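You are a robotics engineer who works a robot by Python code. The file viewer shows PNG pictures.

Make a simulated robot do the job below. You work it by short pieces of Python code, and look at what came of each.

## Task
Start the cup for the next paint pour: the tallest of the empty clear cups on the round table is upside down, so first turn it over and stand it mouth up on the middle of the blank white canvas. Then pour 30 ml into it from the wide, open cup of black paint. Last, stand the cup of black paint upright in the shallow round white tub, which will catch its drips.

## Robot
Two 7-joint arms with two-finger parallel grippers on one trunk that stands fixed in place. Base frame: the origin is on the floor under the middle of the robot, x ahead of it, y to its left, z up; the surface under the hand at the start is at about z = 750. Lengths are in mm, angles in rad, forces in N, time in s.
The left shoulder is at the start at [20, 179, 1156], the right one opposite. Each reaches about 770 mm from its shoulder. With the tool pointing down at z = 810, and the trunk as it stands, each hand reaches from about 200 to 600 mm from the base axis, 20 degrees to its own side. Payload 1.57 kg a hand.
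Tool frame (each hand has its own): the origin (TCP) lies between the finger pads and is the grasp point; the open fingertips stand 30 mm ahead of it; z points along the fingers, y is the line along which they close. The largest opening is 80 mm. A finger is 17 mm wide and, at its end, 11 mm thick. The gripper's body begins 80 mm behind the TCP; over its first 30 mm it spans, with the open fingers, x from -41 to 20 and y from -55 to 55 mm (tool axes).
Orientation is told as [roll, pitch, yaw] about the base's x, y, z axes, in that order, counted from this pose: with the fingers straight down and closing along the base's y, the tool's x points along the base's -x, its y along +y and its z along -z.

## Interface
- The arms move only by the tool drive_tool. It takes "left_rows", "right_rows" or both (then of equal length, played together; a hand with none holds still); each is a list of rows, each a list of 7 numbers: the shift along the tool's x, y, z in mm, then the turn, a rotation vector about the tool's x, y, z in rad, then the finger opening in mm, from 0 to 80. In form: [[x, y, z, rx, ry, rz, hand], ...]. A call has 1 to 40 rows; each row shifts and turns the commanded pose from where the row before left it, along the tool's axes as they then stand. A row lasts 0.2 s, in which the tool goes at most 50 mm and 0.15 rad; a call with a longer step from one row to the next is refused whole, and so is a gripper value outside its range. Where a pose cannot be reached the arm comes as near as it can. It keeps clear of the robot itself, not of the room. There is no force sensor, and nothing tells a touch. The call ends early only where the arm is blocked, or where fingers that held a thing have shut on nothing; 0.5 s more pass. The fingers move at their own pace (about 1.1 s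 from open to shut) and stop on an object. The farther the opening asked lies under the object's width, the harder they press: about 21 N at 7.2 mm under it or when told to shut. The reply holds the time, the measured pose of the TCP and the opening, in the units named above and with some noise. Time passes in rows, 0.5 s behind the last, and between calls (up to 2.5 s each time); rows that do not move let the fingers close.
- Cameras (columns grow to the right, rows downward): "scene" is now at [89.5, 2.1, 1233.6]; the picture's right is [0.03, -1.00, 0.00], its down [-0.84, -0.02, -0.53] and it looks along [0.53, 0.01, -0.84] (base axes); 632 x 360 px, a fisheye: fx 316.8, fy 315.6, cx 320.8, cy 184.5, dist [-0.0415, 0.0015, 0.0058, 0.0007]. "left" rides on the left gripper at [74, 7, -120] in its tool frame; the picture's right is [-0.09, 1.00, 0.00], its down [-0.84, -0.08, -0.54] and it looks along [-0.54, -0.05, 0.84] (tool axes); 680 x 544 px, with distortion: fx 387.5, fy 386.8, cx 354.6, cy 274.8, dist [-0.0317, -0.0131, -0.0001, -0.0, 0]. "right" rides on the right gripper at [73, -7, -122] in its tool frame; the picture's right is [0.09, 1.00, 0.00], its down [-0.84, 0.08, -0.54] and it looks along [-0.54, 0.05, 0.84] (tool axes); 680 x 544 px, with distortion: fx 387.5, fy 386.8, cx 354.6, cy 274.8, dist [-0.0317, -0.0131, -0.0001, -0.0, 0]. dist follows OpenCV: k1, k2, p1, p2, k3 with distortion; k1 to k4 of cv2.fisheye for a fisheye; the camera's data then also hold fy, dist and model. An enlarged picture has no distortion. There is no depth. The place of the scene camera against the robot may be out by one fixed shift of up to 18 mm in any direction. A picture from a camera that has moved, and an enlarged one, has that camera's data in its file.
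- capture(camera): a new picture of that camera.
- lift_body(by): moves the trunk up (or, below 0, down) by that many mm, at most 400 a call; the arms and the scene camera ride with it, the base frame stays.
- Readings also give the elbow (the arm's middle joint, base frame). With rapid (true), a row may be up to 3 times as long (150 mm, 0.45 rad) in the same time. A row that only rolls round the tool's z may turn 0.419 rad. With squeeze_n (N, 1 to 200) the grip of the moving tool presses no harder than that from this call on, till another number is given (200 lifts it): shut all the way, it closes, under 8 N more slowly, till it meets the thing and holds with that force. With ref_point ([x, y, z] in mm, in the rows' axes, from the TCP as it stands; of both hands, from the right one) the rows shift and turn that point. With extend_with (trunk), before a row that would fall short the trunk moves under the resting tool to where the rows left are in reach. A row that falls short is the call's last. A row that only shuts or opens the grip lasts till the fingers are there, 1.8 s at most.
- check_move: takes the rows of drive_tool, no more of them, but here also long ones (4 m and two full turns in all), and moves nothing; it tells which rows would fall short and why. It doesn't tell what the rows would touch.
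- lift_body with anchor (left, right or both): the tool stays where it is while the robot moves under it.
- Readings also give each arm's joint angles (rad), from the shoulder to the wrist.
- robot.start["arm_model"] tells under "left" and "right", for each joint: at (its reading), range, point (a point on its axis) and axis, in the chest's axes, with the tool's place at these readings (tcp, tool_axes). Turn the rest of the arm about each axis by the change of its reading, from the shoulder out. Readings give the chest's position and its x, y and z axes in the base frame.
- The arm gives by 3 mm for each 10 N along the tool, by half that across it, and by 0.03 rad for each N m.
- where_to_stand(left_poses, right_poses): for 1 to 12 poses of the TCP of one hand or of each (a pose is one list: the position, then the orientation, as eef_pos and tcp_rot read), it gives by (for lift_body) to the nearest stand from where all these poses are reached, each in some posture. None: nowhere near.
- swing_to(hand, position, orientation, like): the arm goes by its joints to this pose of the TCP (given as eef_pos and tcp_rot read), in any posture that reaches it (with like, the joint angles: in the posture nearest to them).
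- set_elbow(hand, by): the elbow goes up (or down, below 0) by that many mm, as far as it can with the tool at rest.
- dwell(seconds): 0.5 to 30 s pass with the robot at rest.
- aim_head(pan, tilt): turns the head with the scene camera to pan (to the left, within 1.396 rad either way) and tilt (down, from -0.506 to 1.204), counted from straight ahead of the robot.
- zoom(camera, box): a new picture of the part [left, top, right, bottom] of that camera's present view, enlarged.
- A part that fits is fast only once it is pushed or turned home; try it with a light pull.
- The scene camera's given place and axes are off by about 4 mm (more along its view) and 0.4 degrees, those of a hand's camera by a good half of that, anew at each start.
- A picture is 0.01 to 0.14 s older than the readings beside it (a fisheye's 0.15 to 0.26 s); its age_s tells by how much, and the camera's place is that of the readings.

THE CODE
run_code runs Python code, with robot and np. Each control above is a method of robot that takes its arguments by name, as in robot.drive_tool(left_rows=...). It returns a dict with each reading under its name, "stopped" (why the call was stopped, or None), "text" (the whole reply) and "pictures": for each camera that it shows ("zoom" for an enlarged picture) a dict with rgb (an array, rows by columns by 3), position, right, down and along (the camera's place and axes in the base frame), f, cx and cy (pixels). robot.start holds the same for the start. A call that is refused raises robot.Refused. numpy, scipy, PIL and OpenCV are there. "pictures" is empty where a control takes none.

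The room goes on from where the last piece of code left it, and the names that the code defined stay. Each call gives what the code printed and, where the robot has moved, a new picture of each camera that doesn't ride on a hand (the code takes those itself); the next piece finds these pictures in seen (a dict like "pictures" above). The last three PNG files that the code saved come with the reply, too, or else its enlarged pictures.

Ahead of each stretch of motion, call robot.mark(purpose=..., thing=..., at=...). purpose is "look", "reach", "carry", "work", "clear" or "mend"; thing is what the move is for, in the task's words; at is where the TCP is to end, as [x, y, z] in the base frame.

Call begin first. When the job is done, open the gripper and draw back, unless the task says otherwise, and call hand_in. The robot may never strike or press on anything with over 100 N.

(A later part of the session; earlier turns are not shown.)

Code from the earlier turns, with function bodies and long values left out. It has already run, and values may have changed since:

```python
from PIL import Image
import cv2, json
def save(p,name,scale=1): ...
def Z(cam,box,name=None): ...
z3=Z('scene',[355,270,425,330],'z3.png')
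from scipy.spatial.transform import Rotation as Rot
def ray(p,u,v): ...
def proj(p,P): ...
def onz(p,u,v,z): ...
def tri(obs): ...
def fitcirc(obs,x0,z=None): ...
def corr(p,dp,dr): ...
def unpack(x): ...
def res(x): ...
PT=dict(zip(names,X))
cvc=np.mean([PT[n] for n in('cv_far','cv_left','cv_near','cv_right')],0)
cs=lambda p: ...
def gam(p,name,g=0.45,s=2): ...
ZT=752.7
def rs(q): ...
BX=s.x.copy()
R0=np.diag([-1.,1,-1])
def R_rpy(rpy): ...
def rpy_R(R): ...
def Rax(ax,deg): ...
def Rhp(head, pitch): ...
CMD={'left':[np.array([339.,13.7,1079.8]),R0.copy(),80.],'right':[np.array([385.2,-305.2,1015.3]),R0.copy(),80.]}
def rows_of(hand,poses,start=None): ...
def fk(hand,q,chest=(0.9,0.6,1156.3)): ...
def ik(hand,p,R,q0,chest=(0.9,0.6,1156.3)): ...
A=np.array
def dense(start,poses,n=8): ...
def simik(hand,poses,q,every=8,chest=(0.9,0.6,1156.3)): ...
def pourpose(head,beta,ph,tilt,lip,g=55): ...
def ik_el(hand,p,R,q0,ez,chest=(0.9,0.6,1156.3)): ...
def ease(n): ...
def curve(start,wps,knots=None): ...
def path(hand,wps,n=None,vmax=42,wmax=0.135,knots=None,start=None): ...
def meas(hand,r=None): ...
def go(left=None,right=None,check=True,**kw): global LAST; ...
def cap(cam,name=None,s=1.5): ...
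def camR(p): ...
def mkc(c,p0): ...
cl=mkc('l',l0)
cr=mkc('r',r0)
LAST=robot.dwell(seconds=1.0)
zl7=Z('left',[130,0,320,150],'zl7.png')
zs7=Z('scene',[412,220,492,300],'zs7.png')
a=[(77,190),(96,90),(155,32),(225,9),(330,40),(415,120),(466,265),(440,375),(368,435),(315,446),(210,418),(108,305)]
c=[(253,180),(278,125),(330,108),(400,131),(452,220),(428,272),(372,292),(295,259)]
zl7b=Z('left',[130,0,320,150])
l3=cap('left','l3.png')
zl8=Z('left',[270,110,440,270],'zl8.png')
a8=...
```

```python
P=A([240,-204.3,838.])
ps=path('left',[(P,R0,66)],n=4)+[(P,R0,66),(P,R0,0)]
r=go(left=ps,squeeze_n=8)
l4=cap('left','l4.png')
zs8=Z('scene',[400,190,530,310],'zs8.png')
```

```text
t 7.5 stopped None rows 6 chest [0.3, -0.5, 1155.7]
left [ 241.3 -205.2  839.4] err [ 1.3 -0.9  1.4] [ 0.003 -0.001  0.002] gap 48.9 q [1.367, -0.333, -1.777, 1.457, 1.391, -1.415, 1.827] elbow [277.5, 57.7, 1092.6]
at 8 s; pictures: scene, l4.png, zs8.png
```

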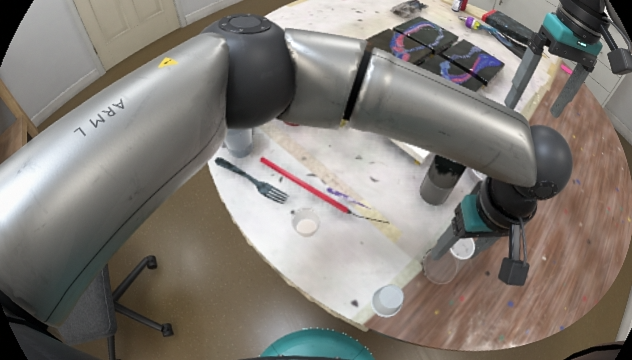

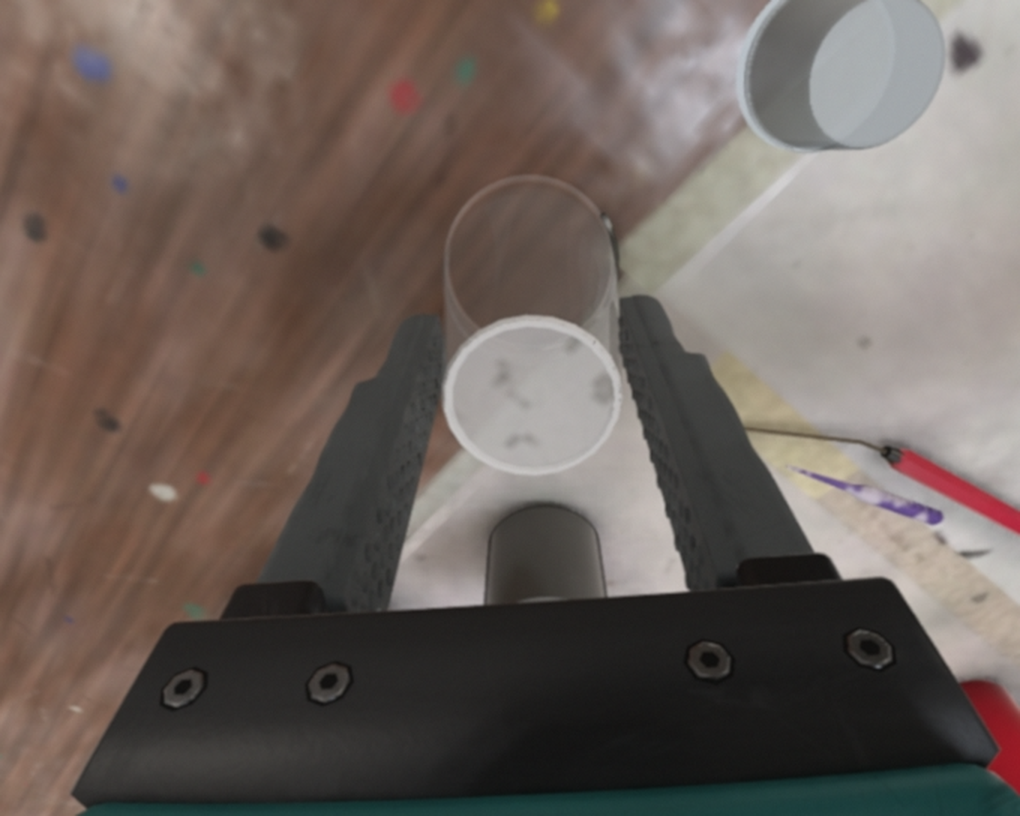

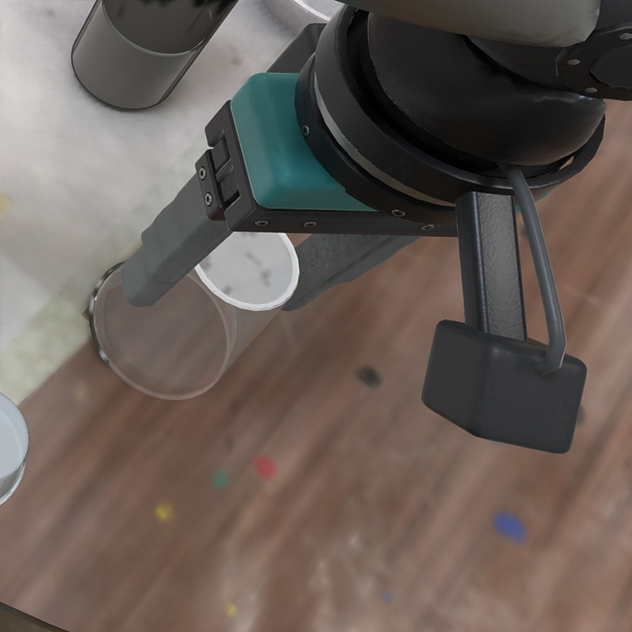

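```python
from scipy.spatial import cKDTree
def boxpts(x,y,z,s=8):
    g=[np.linspace(a,b,max(2,int(abs(b-a)/s)+1)) for a,b in(x,y,z)];return np.stack(np.meshgrid(*g),-1).reshape(-1,3)
def conepts(r0,r1,z0,z1,n=24,m=10):
    t=np.linspace(0,2*np.pi,n,endpoint=False);return np.vstack([np.c_[(r0+(r1-r0)*s)*np.cos(t),(r0+(r1-r0)*s)*np.sin(t),np.full(n,z0+(z1-z0)*s)] for s in np.linspace(0,1,m)])
def grip(gap):
    h=gap/2
    return np.vstack([boxpts((-9,9),(s*h,s*(h+11)),(0,30)) for s in(1,-1)]+[boxpts((-11,11),(s*h,s*(h+15)),(-80,0)) for s in(1,-1)]+[boxpts((-41,20),(-55,55),(-110,-80)),conepts(48,48,-110,-160),conepts(42,42,-160,-250),boxpts((60,105),(-28,28),(-160,-108))])
OBS={'blkbottle':[(382.4,-209.5,27,880),(382.4,-209.5,21,895),(382,-209.4,6,924),(406.8,-188.5,9,918)],'yellow':[(560,-25,29,915),(560,-25,20,930),(560,-25,6,955)],'red':[(562,58,31,915),(562,58,21,930),(562,58,8,954)],'white':[(575,146,29,890),(575,146,20,905),(575,146,6,928)],'paint':[(478.4,162.2,38.5,850)],'tub':[(436,-332,45.5,783)],'small':[(183,-108,26,795)],'small2':[(320,22,25,795)],'canvas':[(541.4,-189,100,790)],'table':[(600,-300,2000,753)]}
def clear(P,skip=()):
    out={}
    for k,L in OBS.items():
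        if k in skip: continue
        m=1e9
        for x,y,r_,zt in L:
            dr=np.hypot(P[:,0]-x,P[:,1]-y)-r_;dz=P[:,2]-zt
            d=np.where((dr<0)&(dz<0),np.maximum(dr,dz),np.hypot(np.maximum(dr,0),np.maximum(dz,0)));m=min(m,d.min())
        out[k]=m
    return out
def sweep(ps,pts,skip=()):
    best={}
    for i,(p,R,g) in enumerate(ps):
        for k,v in clear(pts@R.T+p,skip).items():
            if k not in best or v<best[k][0]:best[k]=(round(v),i)
    return {k:v for k,v in best.items() if v[0]<80}
RL=Rax('x',-90)@R0;RR=Rax('x',90)@Rax('z',-45)@R0
HL=A([345,-50,1035.])
pl=path('left',[(A([243,-198,885]),Rax('x',-3)@R0,0),(A([285,-105,985]),Rax('x',-45)@R0,0),(HL,RL,0)],n=21)
pr=path('right',[(A([370,-275,1025]),Rax('x',45)@Rax('z',-25)@R0,80),(A([345,-190,1035]),RR,80)],n=21)
Lpts=np.vstack([grip(49),conepts(21.5,34,-8,87)]);Rpts=grip(80)
print(sweep(pl,Lpts),sweep(pr,Rpts))
print([round(cKDTree(Lpts@a_[1].T+a_[0]).query(Rpts@b_[1].T+b_[0])[0].min()) for a_,b_ in zip(pl,pr)])
for h,ps in(('left',pl),('right',pr)):
    rr=A(rows_of(h,ps));print(np.linalg.norm(rr[:,:3],axis=1).max(),np.linalg.norm(rr[:,3:6],axis=1).max())
print(robot.check_move(left_rows=rows_of('left',pl),right_rows=rows_of('right',pr))['text'])
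```

```text
{'blkbottle': (59, 9), 'small': (52, 2), 'table': (1, 0)} {'blkbottle': (67, 13)}
[53, 51, 53, 63, 78, 92, 92, 99, 111, 119, 101, 82, 67, 56, 52, 50, 39, 32, 27, 24, 24]
23.043415410882922 0.13653851732948957
11.867315849610629 0.12635599792181965
every row is in reach
at 8 s; pictures: scene
```

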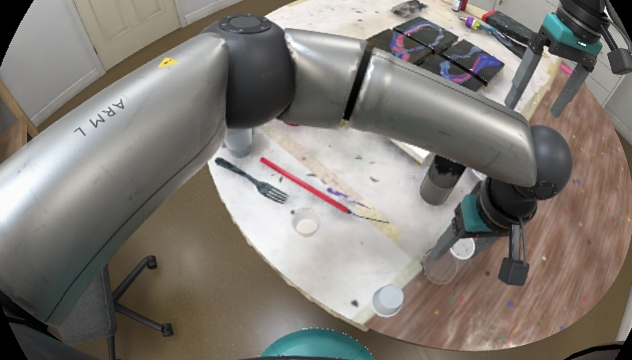

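```python
robot.mark(purpose='work',thing='tallest empty clear cup: turn it over',at=HL.tolist())
r=go(left=pl,right=pr)
l5=cap('left','l5.png');r5=cap('right','r5.png')
uv=proj(cs(cap('scene')),[[345,-120,1035]])[0];print(uv)
zs9=Z('scene',[int(uv[0]-80),max(0,int(uv[1]-60)),int(uv[0]+80),int(uv[1]+60)],'zs9.png')
```

```text
t 12.2 stopped None rows 21 chest [0.3, -0.5, 1156.2]
left [ 345.2  -48.2 1037.2] err [0.2 1.8 2.2] [-0.005 -0.001  0.001] gap 48.4 q [0.66, 0.756, -0.867, 2.014, 2.257, -0.648, 0.386] elbow [173.9, 362.1, 989.6]
right [ 345.  -188.6 1036.2] err [-0.   1.4  1.2] [-0.005 -0.    -0.001] gap 80.2 q [0.445, 1.281, -0.627, 1.71, -0.248, 1.264, -2.482] elbow [83.4, -456.8, 1074.6]
[434.116  85.9  ]
at 12 s; pictures: scene, l5.png, r5.png, zs9.png
```

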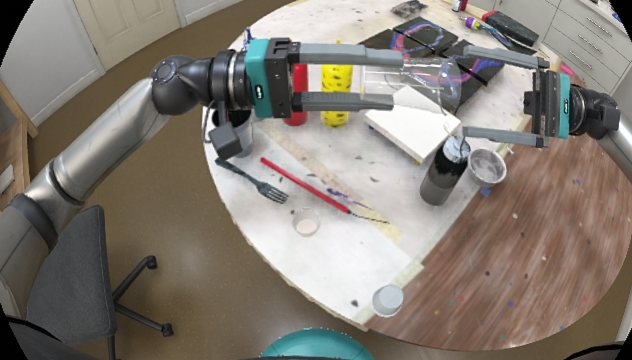

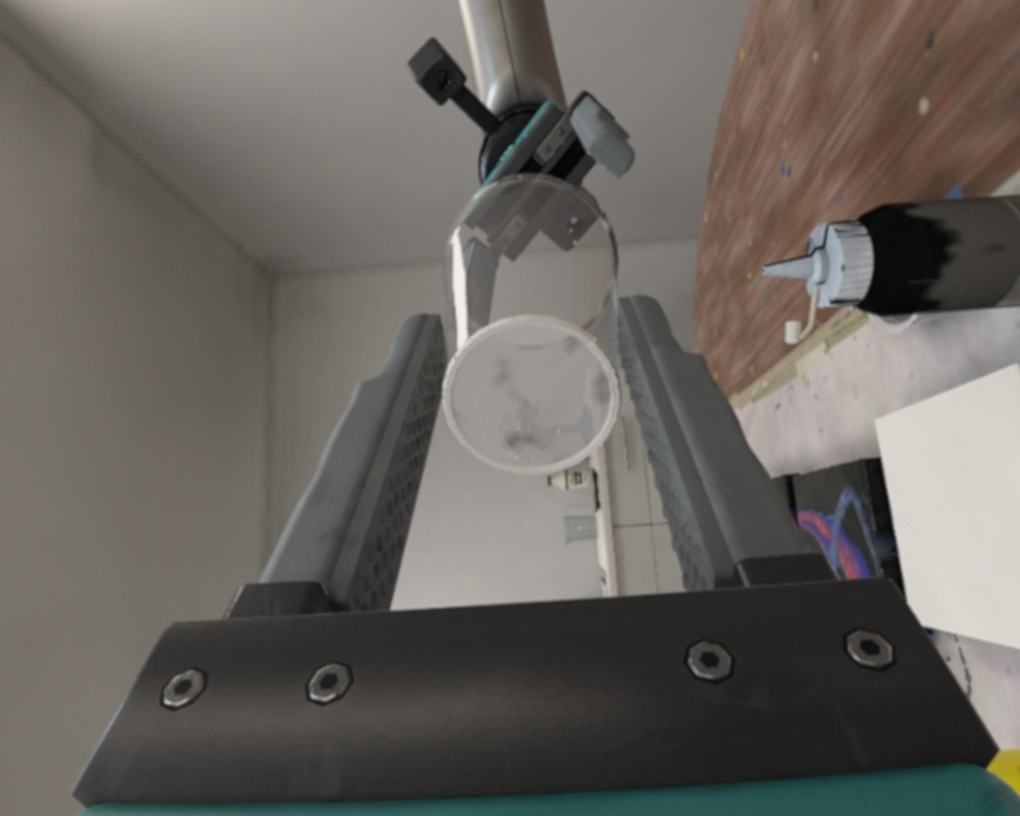

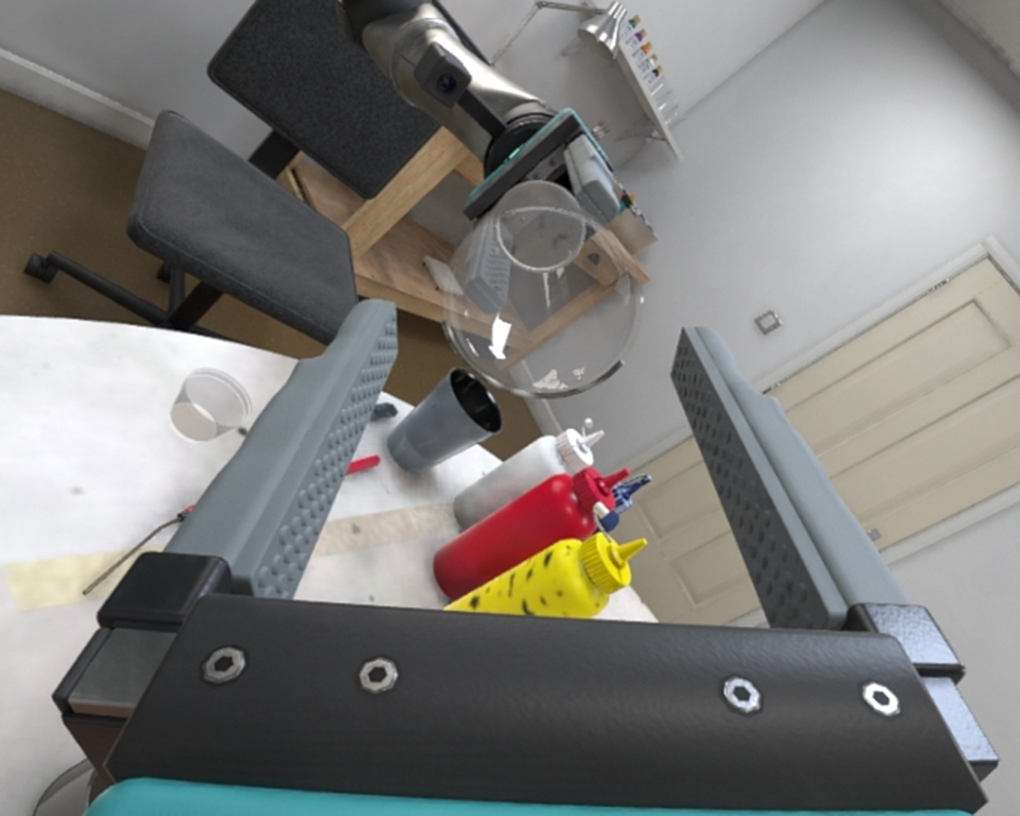

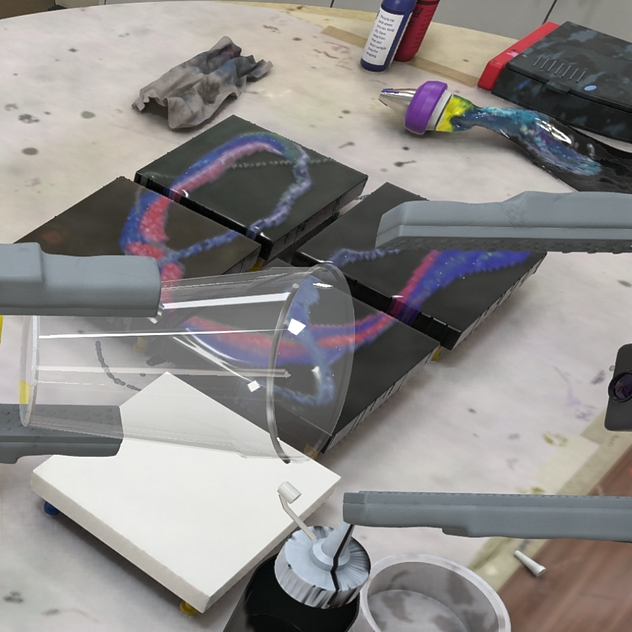

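```python
def circ3(c,ax,r_,n=90):
    ax=A(ax,float)/np.linalg.norm(ax);u=np.cross(ax,[0.3,0.5,0.81]);u/=np.linalg.norm(u);v=np.cross(ax,u)
    t=np.linspace(0,2*np.pi,n,endpoint=False);return A(c)+r_*(np.outer(np.cos(t),u)+np.outer(np.sin(t),v))
def over(p,sets,name,s=1.6,g=1):
    im=np.clip((p['rgb']/255.)**g*255,0,255).astype(np.uint8);im=cv2.resize(im,None,fx=s,fy=s,interpolation=cv2.INTER_CUBIC)
    for P,col in zip(sets,[(0,255,0),(255,0,0),(0,200,255),(255,255,0),(255,0,255)]*3):
        for u,v in (proj(p,P)+0.5)*s-0.5:
            if abs(u)<5e3 and abs(v)<5e3: cv2.circle(im,(int(round(u)),int(round(v))),1,col,-1)
    Image.fromarray(im).save(name)
pL,RLm=meas('left')
zr6=Z('right',[225,95,490,290]);
over(cr(zr6),[circ3(pL+RLm@[2.5,0.5,86],RLm[:,2],33.1),circ3(pL+RLm@[2.5,0.5,-7],RLm[:,2],21.5)],'o1.png')
zr7=Z('right',[250,238,345,322])
over(cr(zr7),[circ3([BX[0],BX[1],BX[2+2*i]],[0,0,1],BX[3+2*i],40) for i in range(4)],'o2.png',g=0.7)
```

```text
at 12 s; pictures: o1.png, o2.png
```

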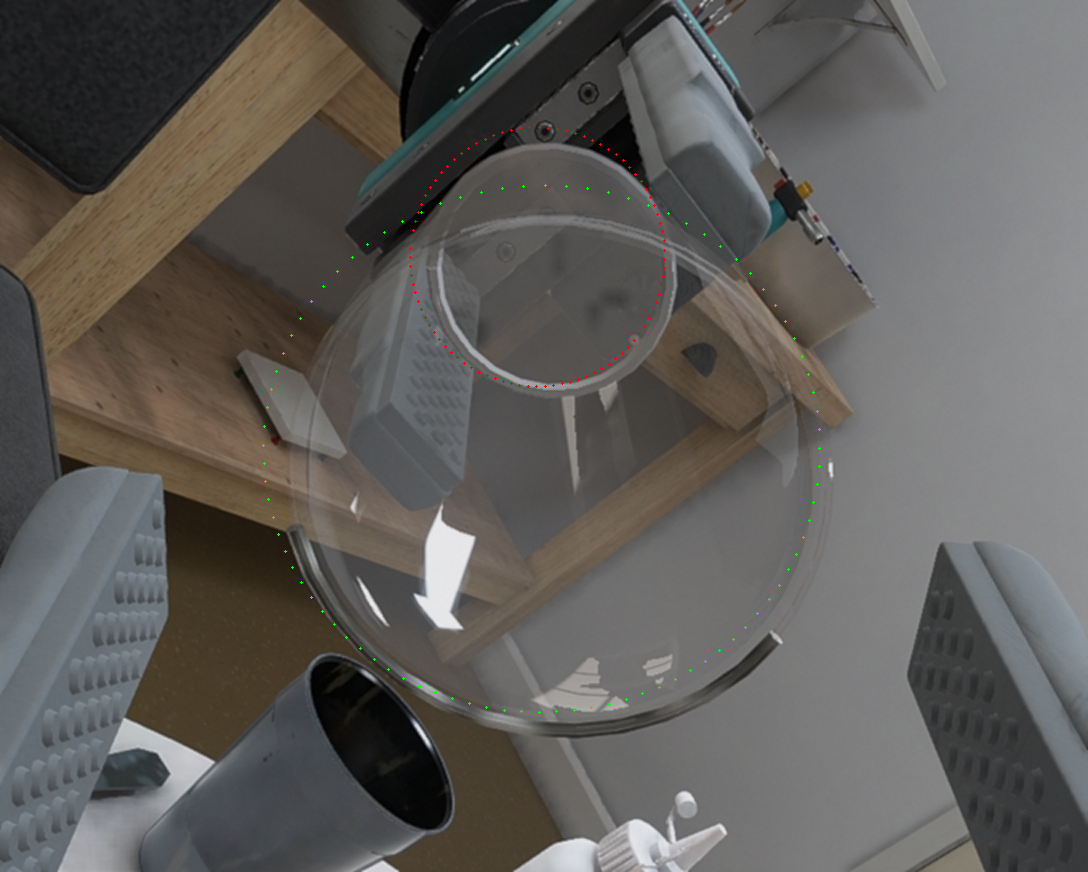

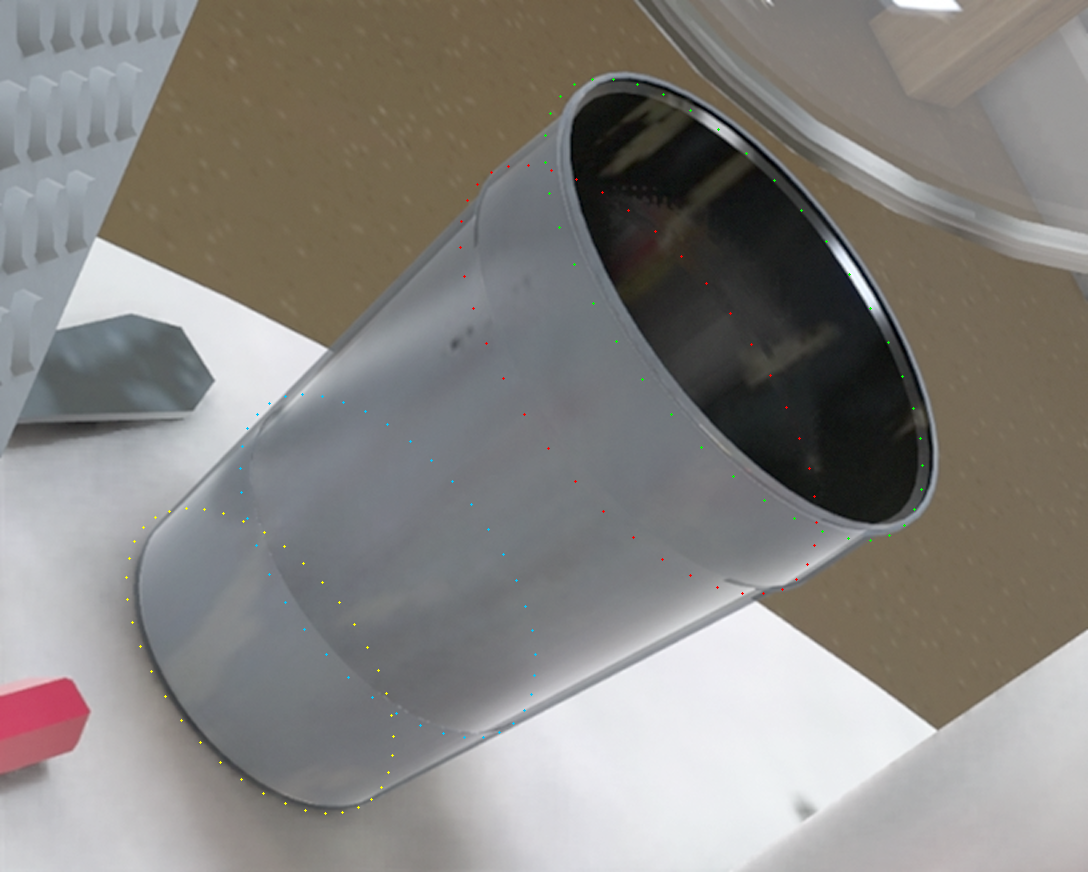

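```python
def intool(p,hand,r=None):
    P,R=meas(hand,r);q=dict(p);q['position']=R.T@(A(p['position'])-P)
    for k in('right','down','along'):q[k]=R.T@A(p[k])
    return q
S=lambda L,s:[(u/s,v/s) for u,v in L]
rimp=S([(286,530),(320,615),(400,695),(480,727),(560,737),(680,716),(782,641),(834,480),(800,340),(560,213),(700,248),(293,420)],1.6)
for f_ in (cr,lambda p:p):
    t=intool(f_(zr6),'right')
    for z in (50,53,56): print(z,fitcirc([(t,rimp)],[0,0,53,33],z))
    print('base',fitcirc([(t,S([(427,265),(545,143),(677,270),(560,397),(462,180),(640,360)],1.6))],[0,0,146,21],146))
    print('tips',[onz(t,u/1.6,v/1.6,30).round(1) for u,v in[(162,476),(168,606),(944,543),(908,673)]])
pR,RRm=meas('right');print(RRm.T@(pL+RLm@[2.5,0.5,86]-pR))
```

```text
50 (array([ 0.8,  1.7, 50. , 32.8]), 0.34)
53 (array([-0.5,  1.9, 53. , 33.3]), 0.34)
56 (array([-1.8,  2. , 56. , 33.9]), 0.35)
base (array([  0.9,   1.7, 146. ,  21.2]), 0.08)
tips [array([  8.6, -40.8,  30. ]), array([ -6.4, -40.7,  30. ]), array([ 8.3, 41.4, 30. ]), array([-7.5, 41. , 30. ])]
50 (array([-0.7,  2.2, 50. , 32.7]), 0.33)
53 (array([-2. ,  2.4, 53. , 33.3]), 0.34)
56 (array([-3.2,  2.6, 56. , 33.8]), 0.35)
base (array([ -0.4,   2.3, 146. ,  21.2]), 0.08)
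tips [array([  7. , -40.2,  30. ]), array([ -8. , -40.1,  30. ]), array([ 6.9, 41.8, 30. ]), array([-8.9, 41.5, 30. ])]
[ 2.465 -0.757 54.388]
at 12 s; pictures: none, as the robot has not moved
```

```python
P=CMD['right'][0]+RR@[-0.5,1.4,47]
robot.mark(purpose='reach',thing='tallest empty clear cup: take its rim from the left hand',at=P.round().tolist())
ps=path('right',[(P,RR,80)],n=4)+[(P,RR,80),(P,RR,0)]
r=go(right=ps,squeeze_n=8)
l6=cap('left','l6.png');r6=cap('right','r6.png')
zs10=Z('scene',[350,25,510,145],'zs10.png')
```

```text
t 15.2 stopped None rows 6 chest [0.3, -0.5, 1156.2]
right [ 346.1 -143.6 1036.4] err [-0.2 -0.6  0.8] [ 0.004  0.001 -0.002] gap 61.7 q [0.471, 1.21, -0.646, 1.819, -0.316, 1.119, -2.423] elbow [94.1, -446.2, 1060.7]
at 15 s; pictures: scene, l6.png, r6.png, zs10.png
```

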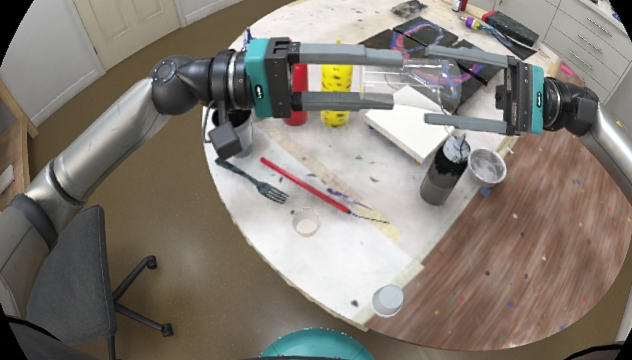

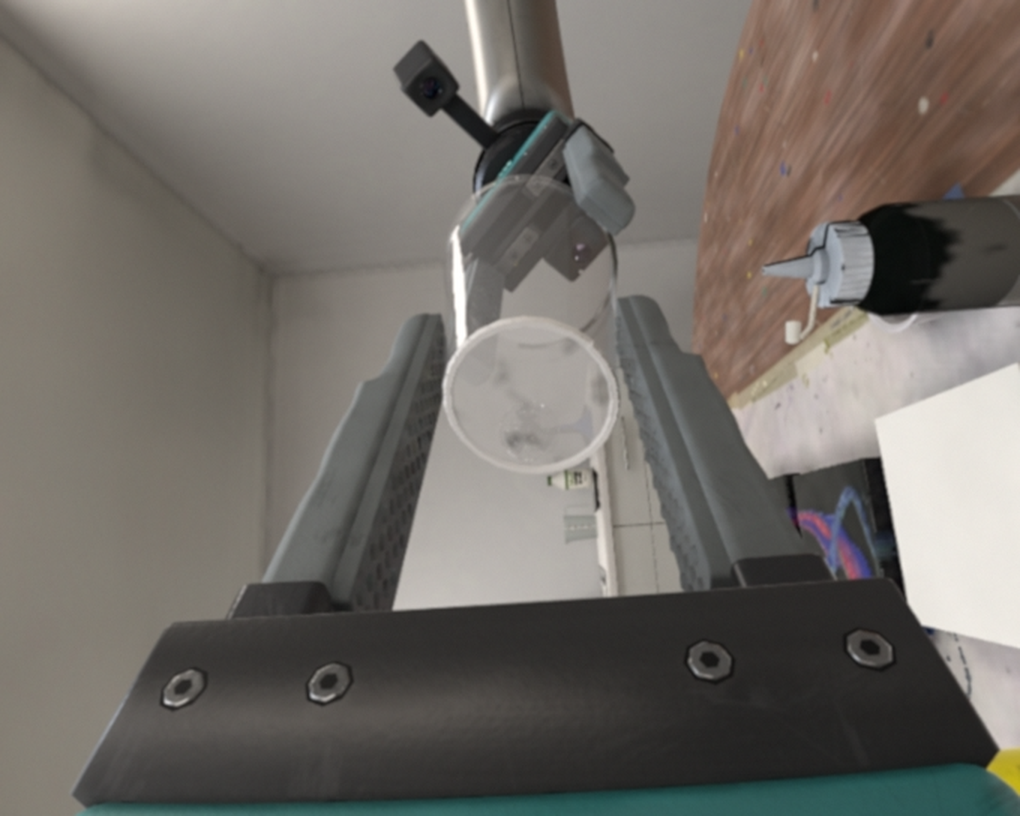

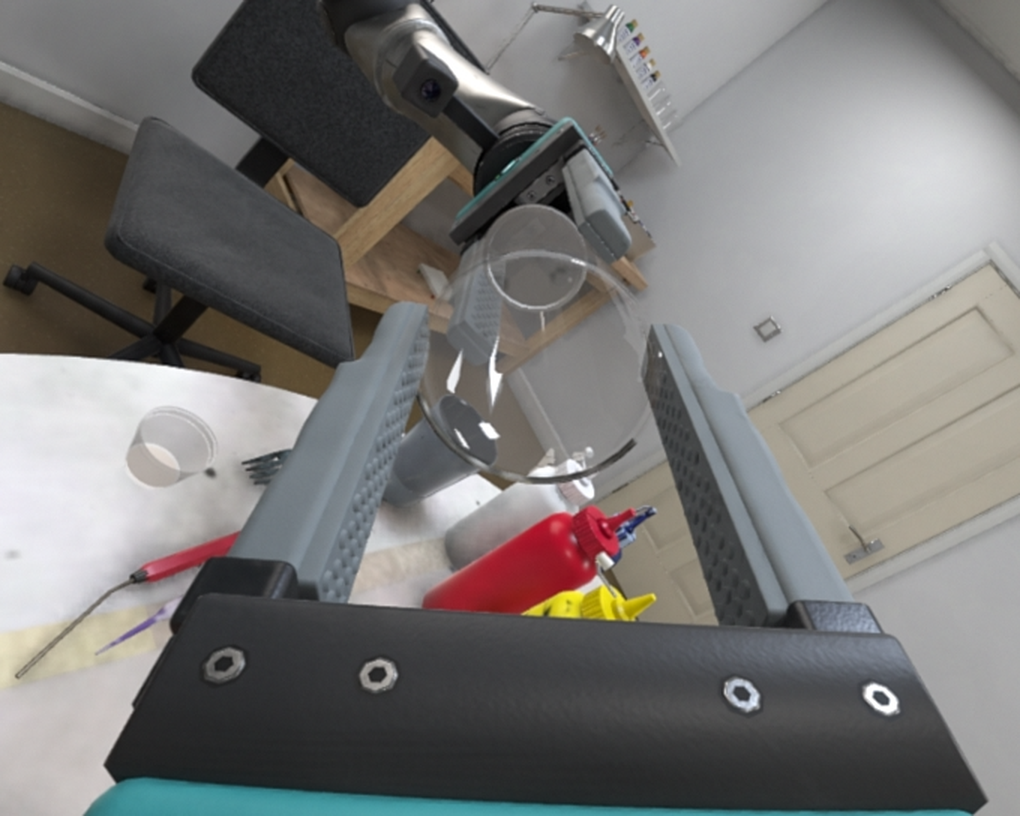

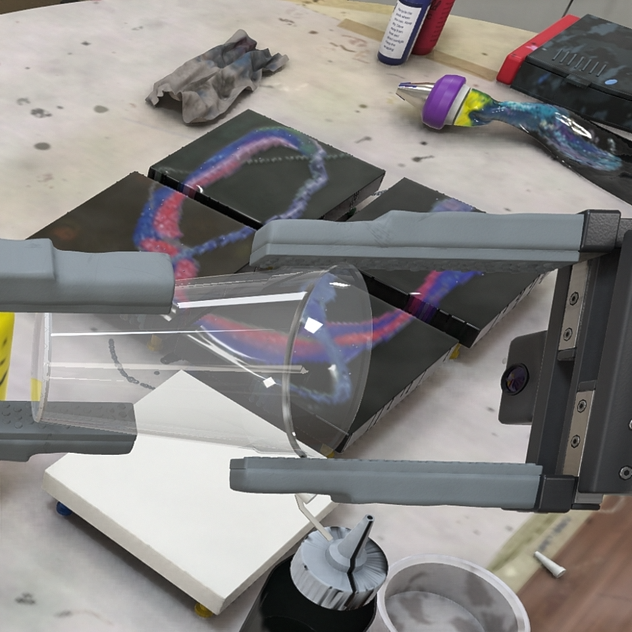

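```python
robot.mark(purpose='clear',thing='tallest empty clear cup: left hand lets go',at=HL.tolist())
r=go(left=[(HL,RL,72)])
r7=cap('right','r7.png',1)
PK=A([295,205,1060.]);RK=Rhp(-62,24)@Rax('z',90)
print(Rot.from_matrix(RL.T@RK).magnitude())
RD=Rax('z',-85)@R0;PD=A([541.4,-189,920])
pl=path('left',[(HL+[0,55,0],RL,72),(PK,RK,72)],n=11)
pr=[tuple(CMD['right'])]*3+path('right',[(A([450,-175,1040]),Rax('x',35)@Rax('z',-68)@R0,0),(A([535,-189,985]),Rax('x',2)@Rax('z',-84)@R0,0),(PD,RD,0)],n=24)
pl=pl+[pl[-1]]*(len(pr)-len(pl))
Lpts=grip(72);Rpts=np.vstack([grip(62),conepts(34,21.5,6,101)])
print(sweep(pl,Lpts),sweep(pr,Rpts))
print([round(cKDTree(Lpts@a_[1].T+a_[0]).query(Rpts@b_[1].T+b_[0])[0].min()) for a_,b_ in zip(pl,pr)])
for h,ps in(('left',pl),('right',pr)):
    rr=A(rows_of(h,ps));print(np.linalg.norm(rr[:,:3],axis=1).max(),np.linalg.norm(rr[:,3:6],axis=1).max())
print(robot.check_move(left_rows=rows_of('left',pl),right_rows=rows_of('right',pr))['text'])
```

```text
t 16.0 stopped None rows 1 chest [0.3, -0.5, 1156.2]
left [ 345.2  -48.2 1037.2] err [0.2 1.8 2.2] [-0.003 -0.001  0.002] gap 72.1 q [0.66, 0.756, -0.867, 2.016, 2.255, -0.646, 0.387] elbow [173.9, 362.1, 989.6]
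0.6409084468821138
{} {'blkbottle': (59, 16), 'canvas': (29, 26), 'table': (66, 26)}
[10, 13, 24, 56, 93, 129, 162, 191, 213, 231, 245, 258, 273, 289, 307, 325, 330, 321, 315, 312, 311, 311, 311, 312, 312, 312, 312]
37.934027742385865 0.13052894413928778
19.716237123256015 0.13722516392269365
every row is in reach
at 16 s; pictures: scene, r7.png
```

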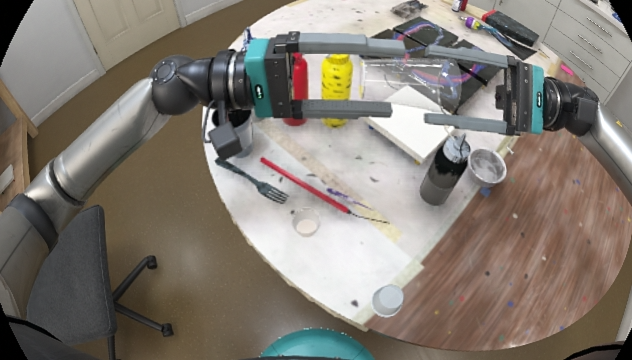

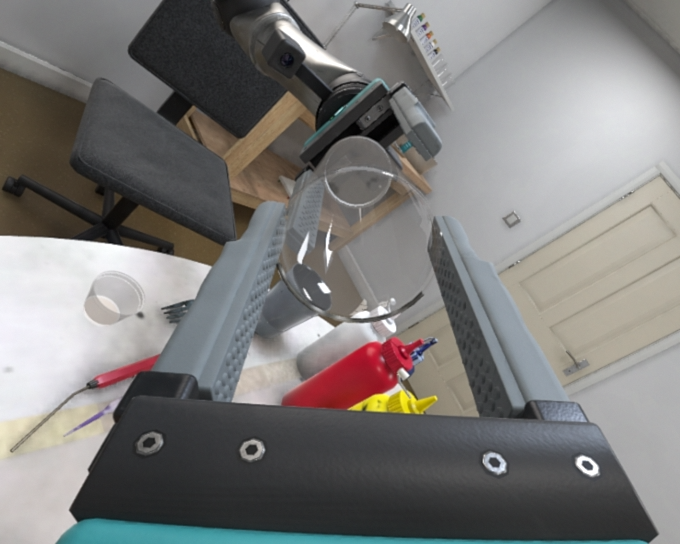

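```python
robot.mark(purpose='carry',thing='tallest empty clear cup to the middle of the blank white canvas',at=[541,-189,891])
r=go(left=pl,right=pr)
r8=cap('right','r8.png')
def Zat(cam,P,w,h=None,name=None):
    f_={'scene':cs,'left':cl,'right':cr}[cam];p=cap(cam);u,v=proj(f_(p),[P])[0];H,W=p['rgb'].shape[:2]
    h=h or (w if cam=='scene' else 0.8*w)
    return f_(Z(cam,[max(0,int(u-w/2)),max(0,int(v-h/2)),min(W,int(u+w/2)),min(H,int(v+h/2))],name))
pR,RRm=meas('right')
sets=[circ3(pR+RRm@[0,0,7],RRm[:,2],33.1,40),circ3(pR+RRm@[0,0,100],RRm[:,2],21.5,40),A([PT[n] for n in('cv_far','cv_left','cv_near','cv_right')]+[cvc])]
zs11=Zat('scene',[541,-189,830],110);over(zs11,sets,'o1.png')
zl11=Zat('left',[541,-189,830],150);over(zl11,sets,'o2.png')
```

```text
t 22.1 stopped None rows 27 chest [0.3, -0.5, 1155.6]
left [ 292.7  204.9 1060.7] err [-2.3 -0.1  0.7] [0.002 0.002 0.001] gap 72.1 q [-0.733, 1.101, 0.934, 2.354, 2.161, -1.005, 0.799] elbow [-42.6, 448.1, 1064.1]
right [ 541.9 -188.5  920.9] err [0.5 0.5 0.9] [-0.003  0.002  0.003] gap 62.2 q [1.431, 0.469, -1.363, 0.963, -1.758, 1.62, -1.183] elbow [288.1, -286.4, 1123.5]
at 22 s; pictures: scene, r8.png, o1.png, o2.png
```

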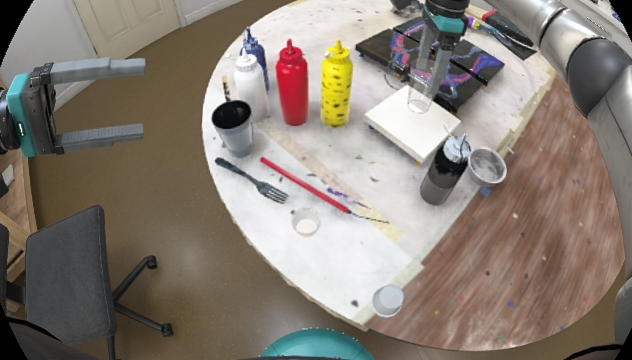

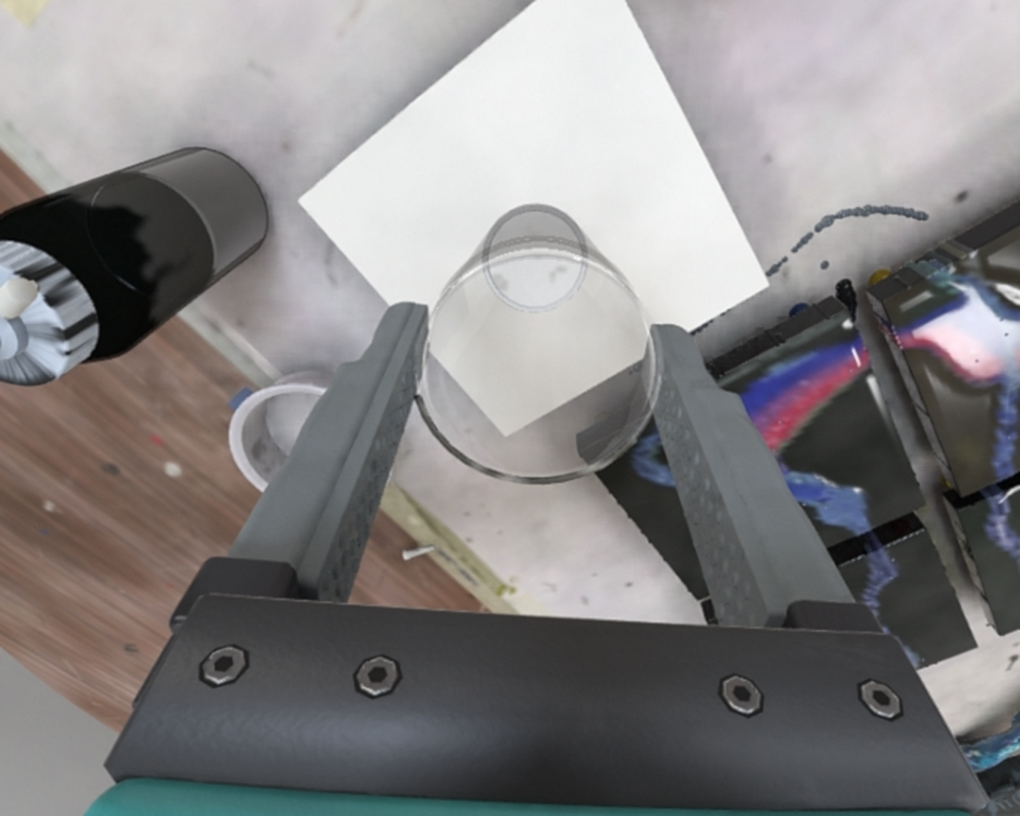

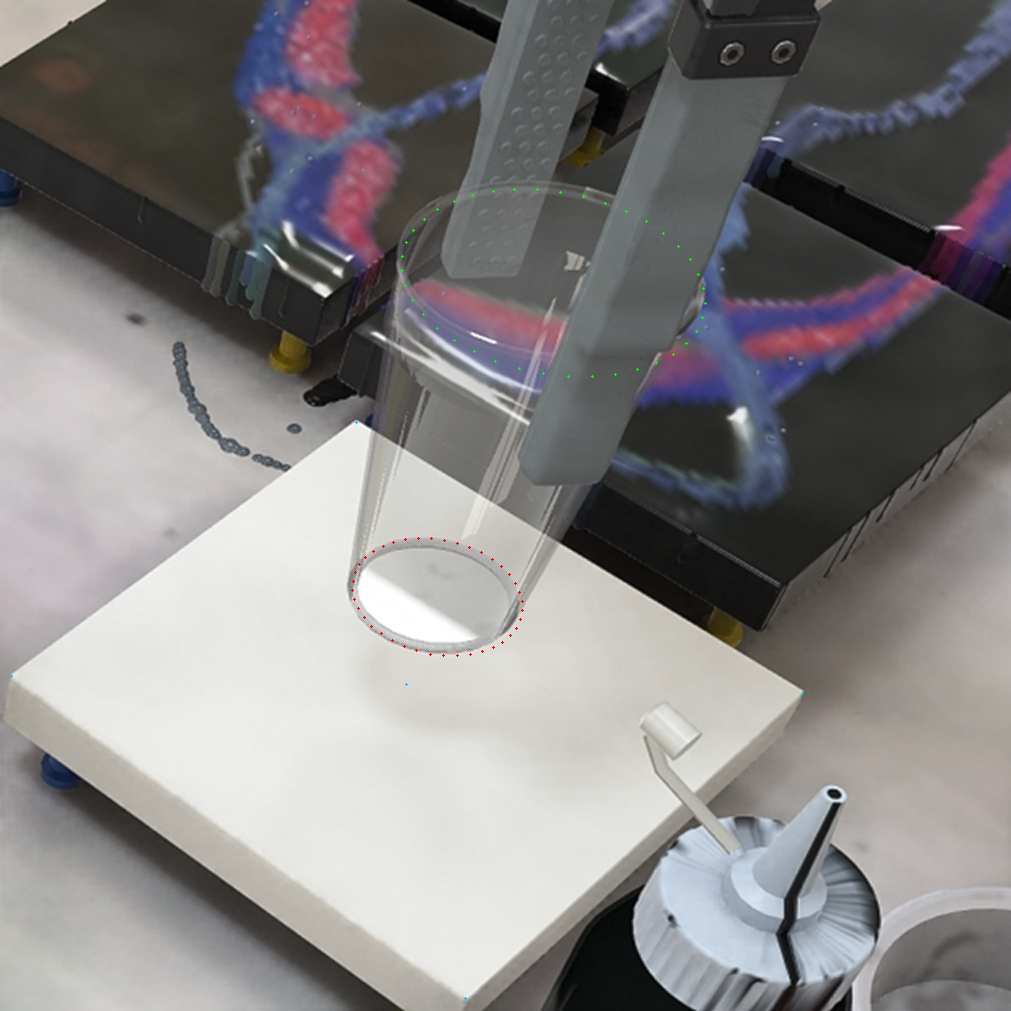

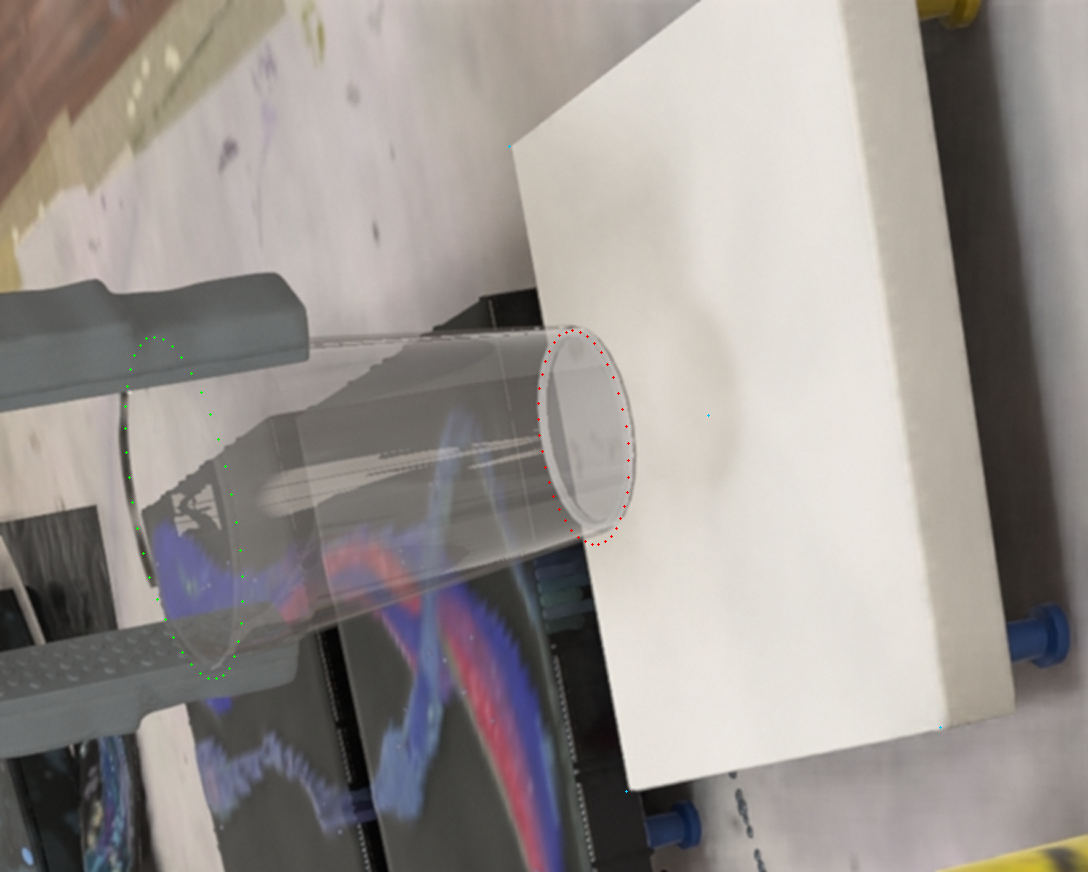

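```python
P=A([541.5,-189.5,888.6])
r=go(right=path('right',[(P,RD,0)],n=5))
r9=cap('right')
print(cv2.phaseCorrelate(r8['rgb'][130:215,315:400].mean(2),r9['rgb'][130:215,315:400].mean(2)))
pR,RRm=meas('right')
sets=[circ3(cvc+[0,0,93.5],[0,0,1],33.1,40),circ3(cvc,[0,0,1],21.5,40),A([PT[n] for n in('cv_far','cv_left','cv_near','cv_right')]+[cvc])]
zs12=Zat('scene',[541,-189,830],90);over(zs12,sets,'o1.png')
zl12=Zat('left',[541,-189,830],130);over(zl12,sets,'o2.png')
```

```text
t 23.5 stopped None rows 5 chest [0.3, -0.5, 1155.6]
right [ 541.4 -188.9  890.2] err [-0.1  0.6  1.6] [-0.003  0.002  0.003] gap 62.2 q [1.381, 0.459, -1.377, 0.941, -1.773, 1.559, -1.196] elbow [288.5, -283.5, 1109.6]
((-0.07622606026981771, 0.006822561845510222), 0.9738779669399279)
at 23 s; pictures: scene, o1.png, o2.png
```

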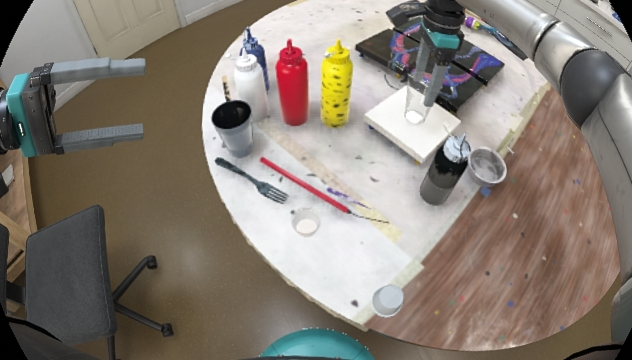

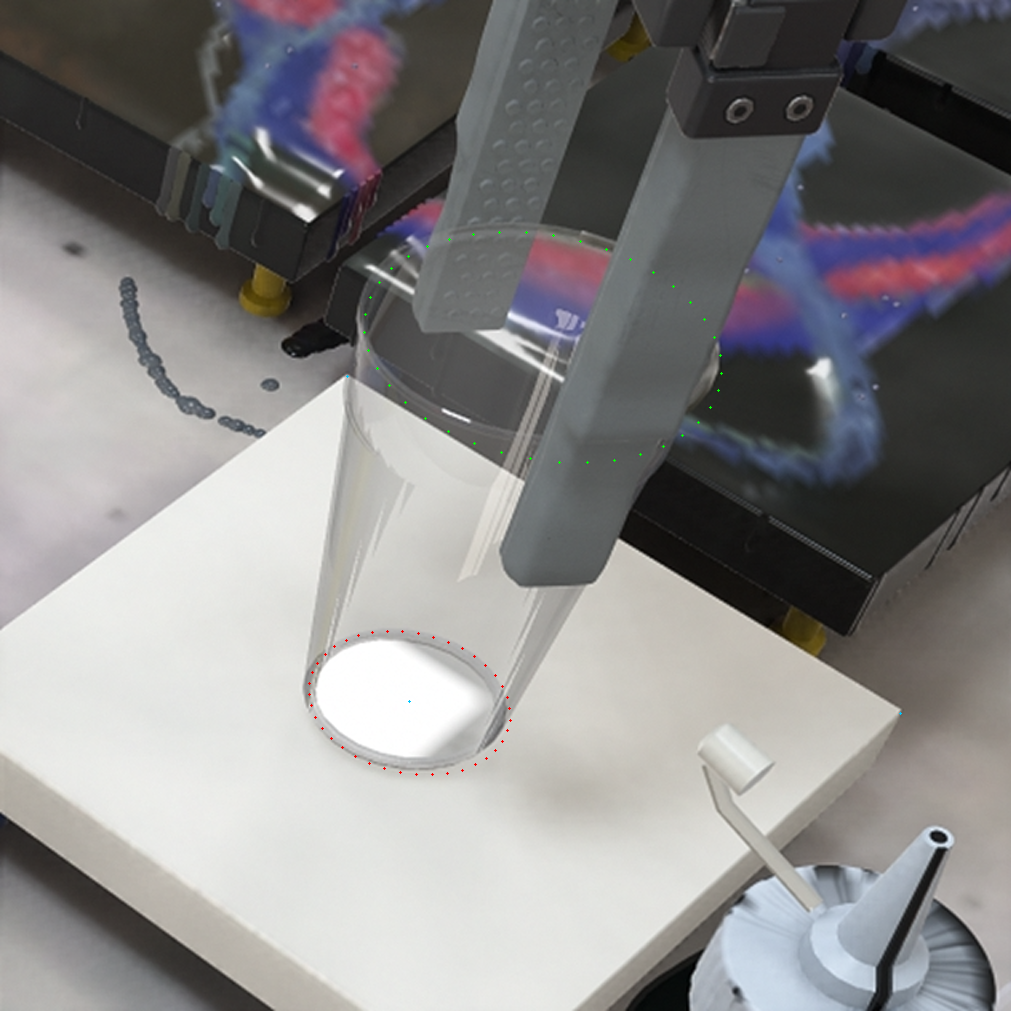

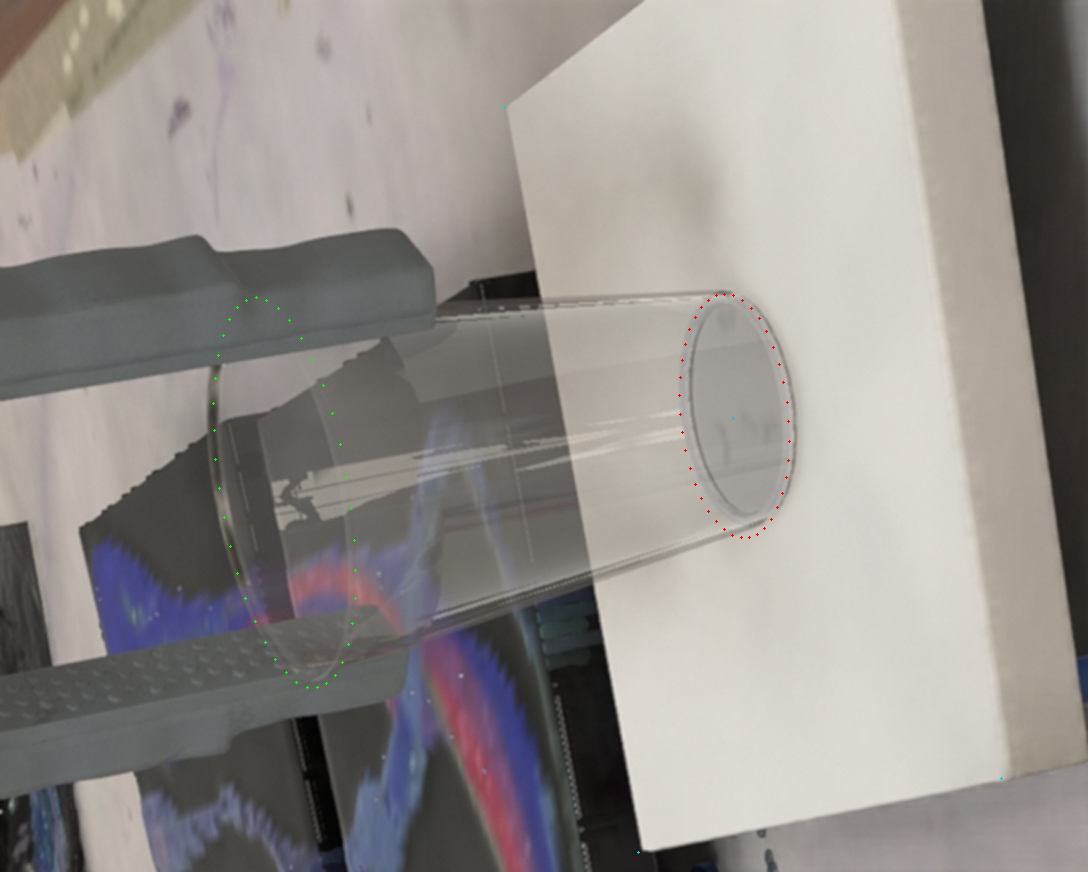

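```python
robot.mark(purpose='clear',thing='clear cup on the canvas',at=[541,-189,935])
r=go(right=[(CMD['right'][0],RD,80)])
HEAD,BETA=57,33
RG=Rhp(HEAD,BETA);GP=A([479,162.2,807.])-8*RG[:,2];PRE=GP-70*RG[:,2]
pr=path('right',[(A([541,-189,928]),RD,80),(A([485,-130,975]),Rhp(82,72),80),(A([425,15,925]),Rhp(63,44),80),(PRE,RG,80)],knots=[0,0.12,0.38,0.75,1])
print(len(pr))
OBS['target']=[(541.4,-189,34,885)]
print(sweep(pr,grip(80)));print([round(clear(grip(80)@R.T+p)['target']) for p,R,g in pr])
print(sweep([(GP,RG,80)],grip(80)))
print(robot.check_move(right_rows=rows_of('right',pr+[(GP,RG,80)]))['text'])
q=simik('right',pr+[(GP,RG,80)],LAST['right_joint angles'],3)
```

```text
t 24.0 stopped None rows 1 chest [0.3, -0.5, 1155.6]
right [ 541.3 -189.1  890.1] err [-0.2  0.4  1.5] [-0.003  0.002  0.003] gap 79.9 q [1.379, 0.459, -1.377, 0.939, -1.773, 1.559, -1.196] elbow [288.5, -283.5, 1109.6]
21
{'blkbottle': (55, 7), 'yellow': (41, 11), 'red': (42, 16), 'white': (54, 20), 'paint': (14, 20), 'small2': (68, 20), 'canvas': (71, 0), 'table': (73, 20), 'target': (6, 2)}
[6, 6, 6, 7, 17, 30, 44, 55, 62, 74, 94, 114, 125, 132, 140, 147, 153, 160, 166, 170, 171]
{'red': (40, 0), 'white': (12, 0), 'paint': (1, 0), 'small2': (71, 0), 'table': (34, 0)}
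every row is in reach
2 [ 541. -189.  907.] [ 1.4   0.48 -1.37  0.97 -1.76  1.59 -1.18] 0.0 elbow [ 290. -288. 1117.]
5 [ 534. -182.  945.] [ 1.45  0.52 -1.33  1.05 -1.72  1.66 -1.11] 0.0 elbow [ 287. -298. 1132.]
8 [ 483. -127.  975.] [ 1.36  0.7  -1.18  1.47 -1.55  1.55 -0.68] 0.0 elbow [ 258. -346. 1118.]
11 [438. -42. 951.] [ 1.13  0.79 -1.13  1.89 -1.7   1.15 -0.22] 0.0 elbow [ 228. -368. 1073.]
14 [426.  38. 911.] [ 0.91  0.66 -1.15  1.98 -2.15  0.89  0.13] 0.0 elbow [ 222. -337. 1015.]
17 [436.  89. 867.] [ 0.77  0.49 -1.17  1.84 -2.42  0.75  0.21] 0.0 elbow [ 215. -294.  970.]
20 [443. 107. 849.] [ 0.73  0.42 -1.17  1.75 -2.49  0.68  0.21] 0.0 elbow [ 213. -275.  958.]
at 24 s; pictures: scene
```

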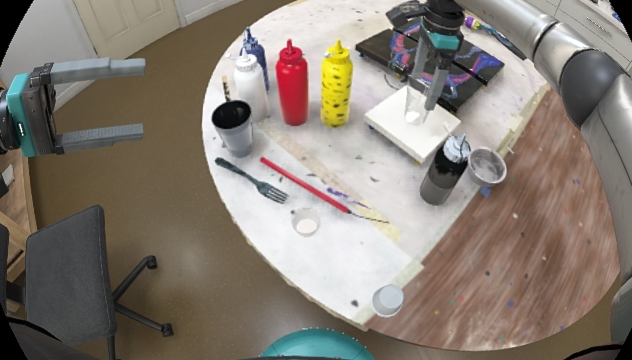

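```python
robot.mark(purpose='reach',thing='wide open cup of black paint',at=GP.round().tolist())
r=go(right=pr)
r10=cap('right','r10.png')
Bsets=[circ3([BX[0],BX[1],BX[2+2*i]],[0,0,1],BX[3+2*i],40) for i in range(4)]
zr10=Zat('right',[478,162,815],300);over(zr10,Bsets,'o1.png',g=0.7)
zsE=Zat('scene',[541,-189,830],80);zlE=Zat('left',[541,-189,830],115)
over(zsE,sets,'o2.png')
```

```text
t 28.5 stopped None rows 21 chest [0.3, -0.4, 1155.5]
right [444.3 107.5 850.2] err [0.9 0.2 0.7] [-0.002 -0.002  0.003] gap 79.9 q [0.761, 0.433, -1.208, 1.744, -2.489, 0.667, 0.237] elbow [216.5, -276.5, 962.6]
at 29 s; pictures: scene, r10.png, o1.png, o2.png
```

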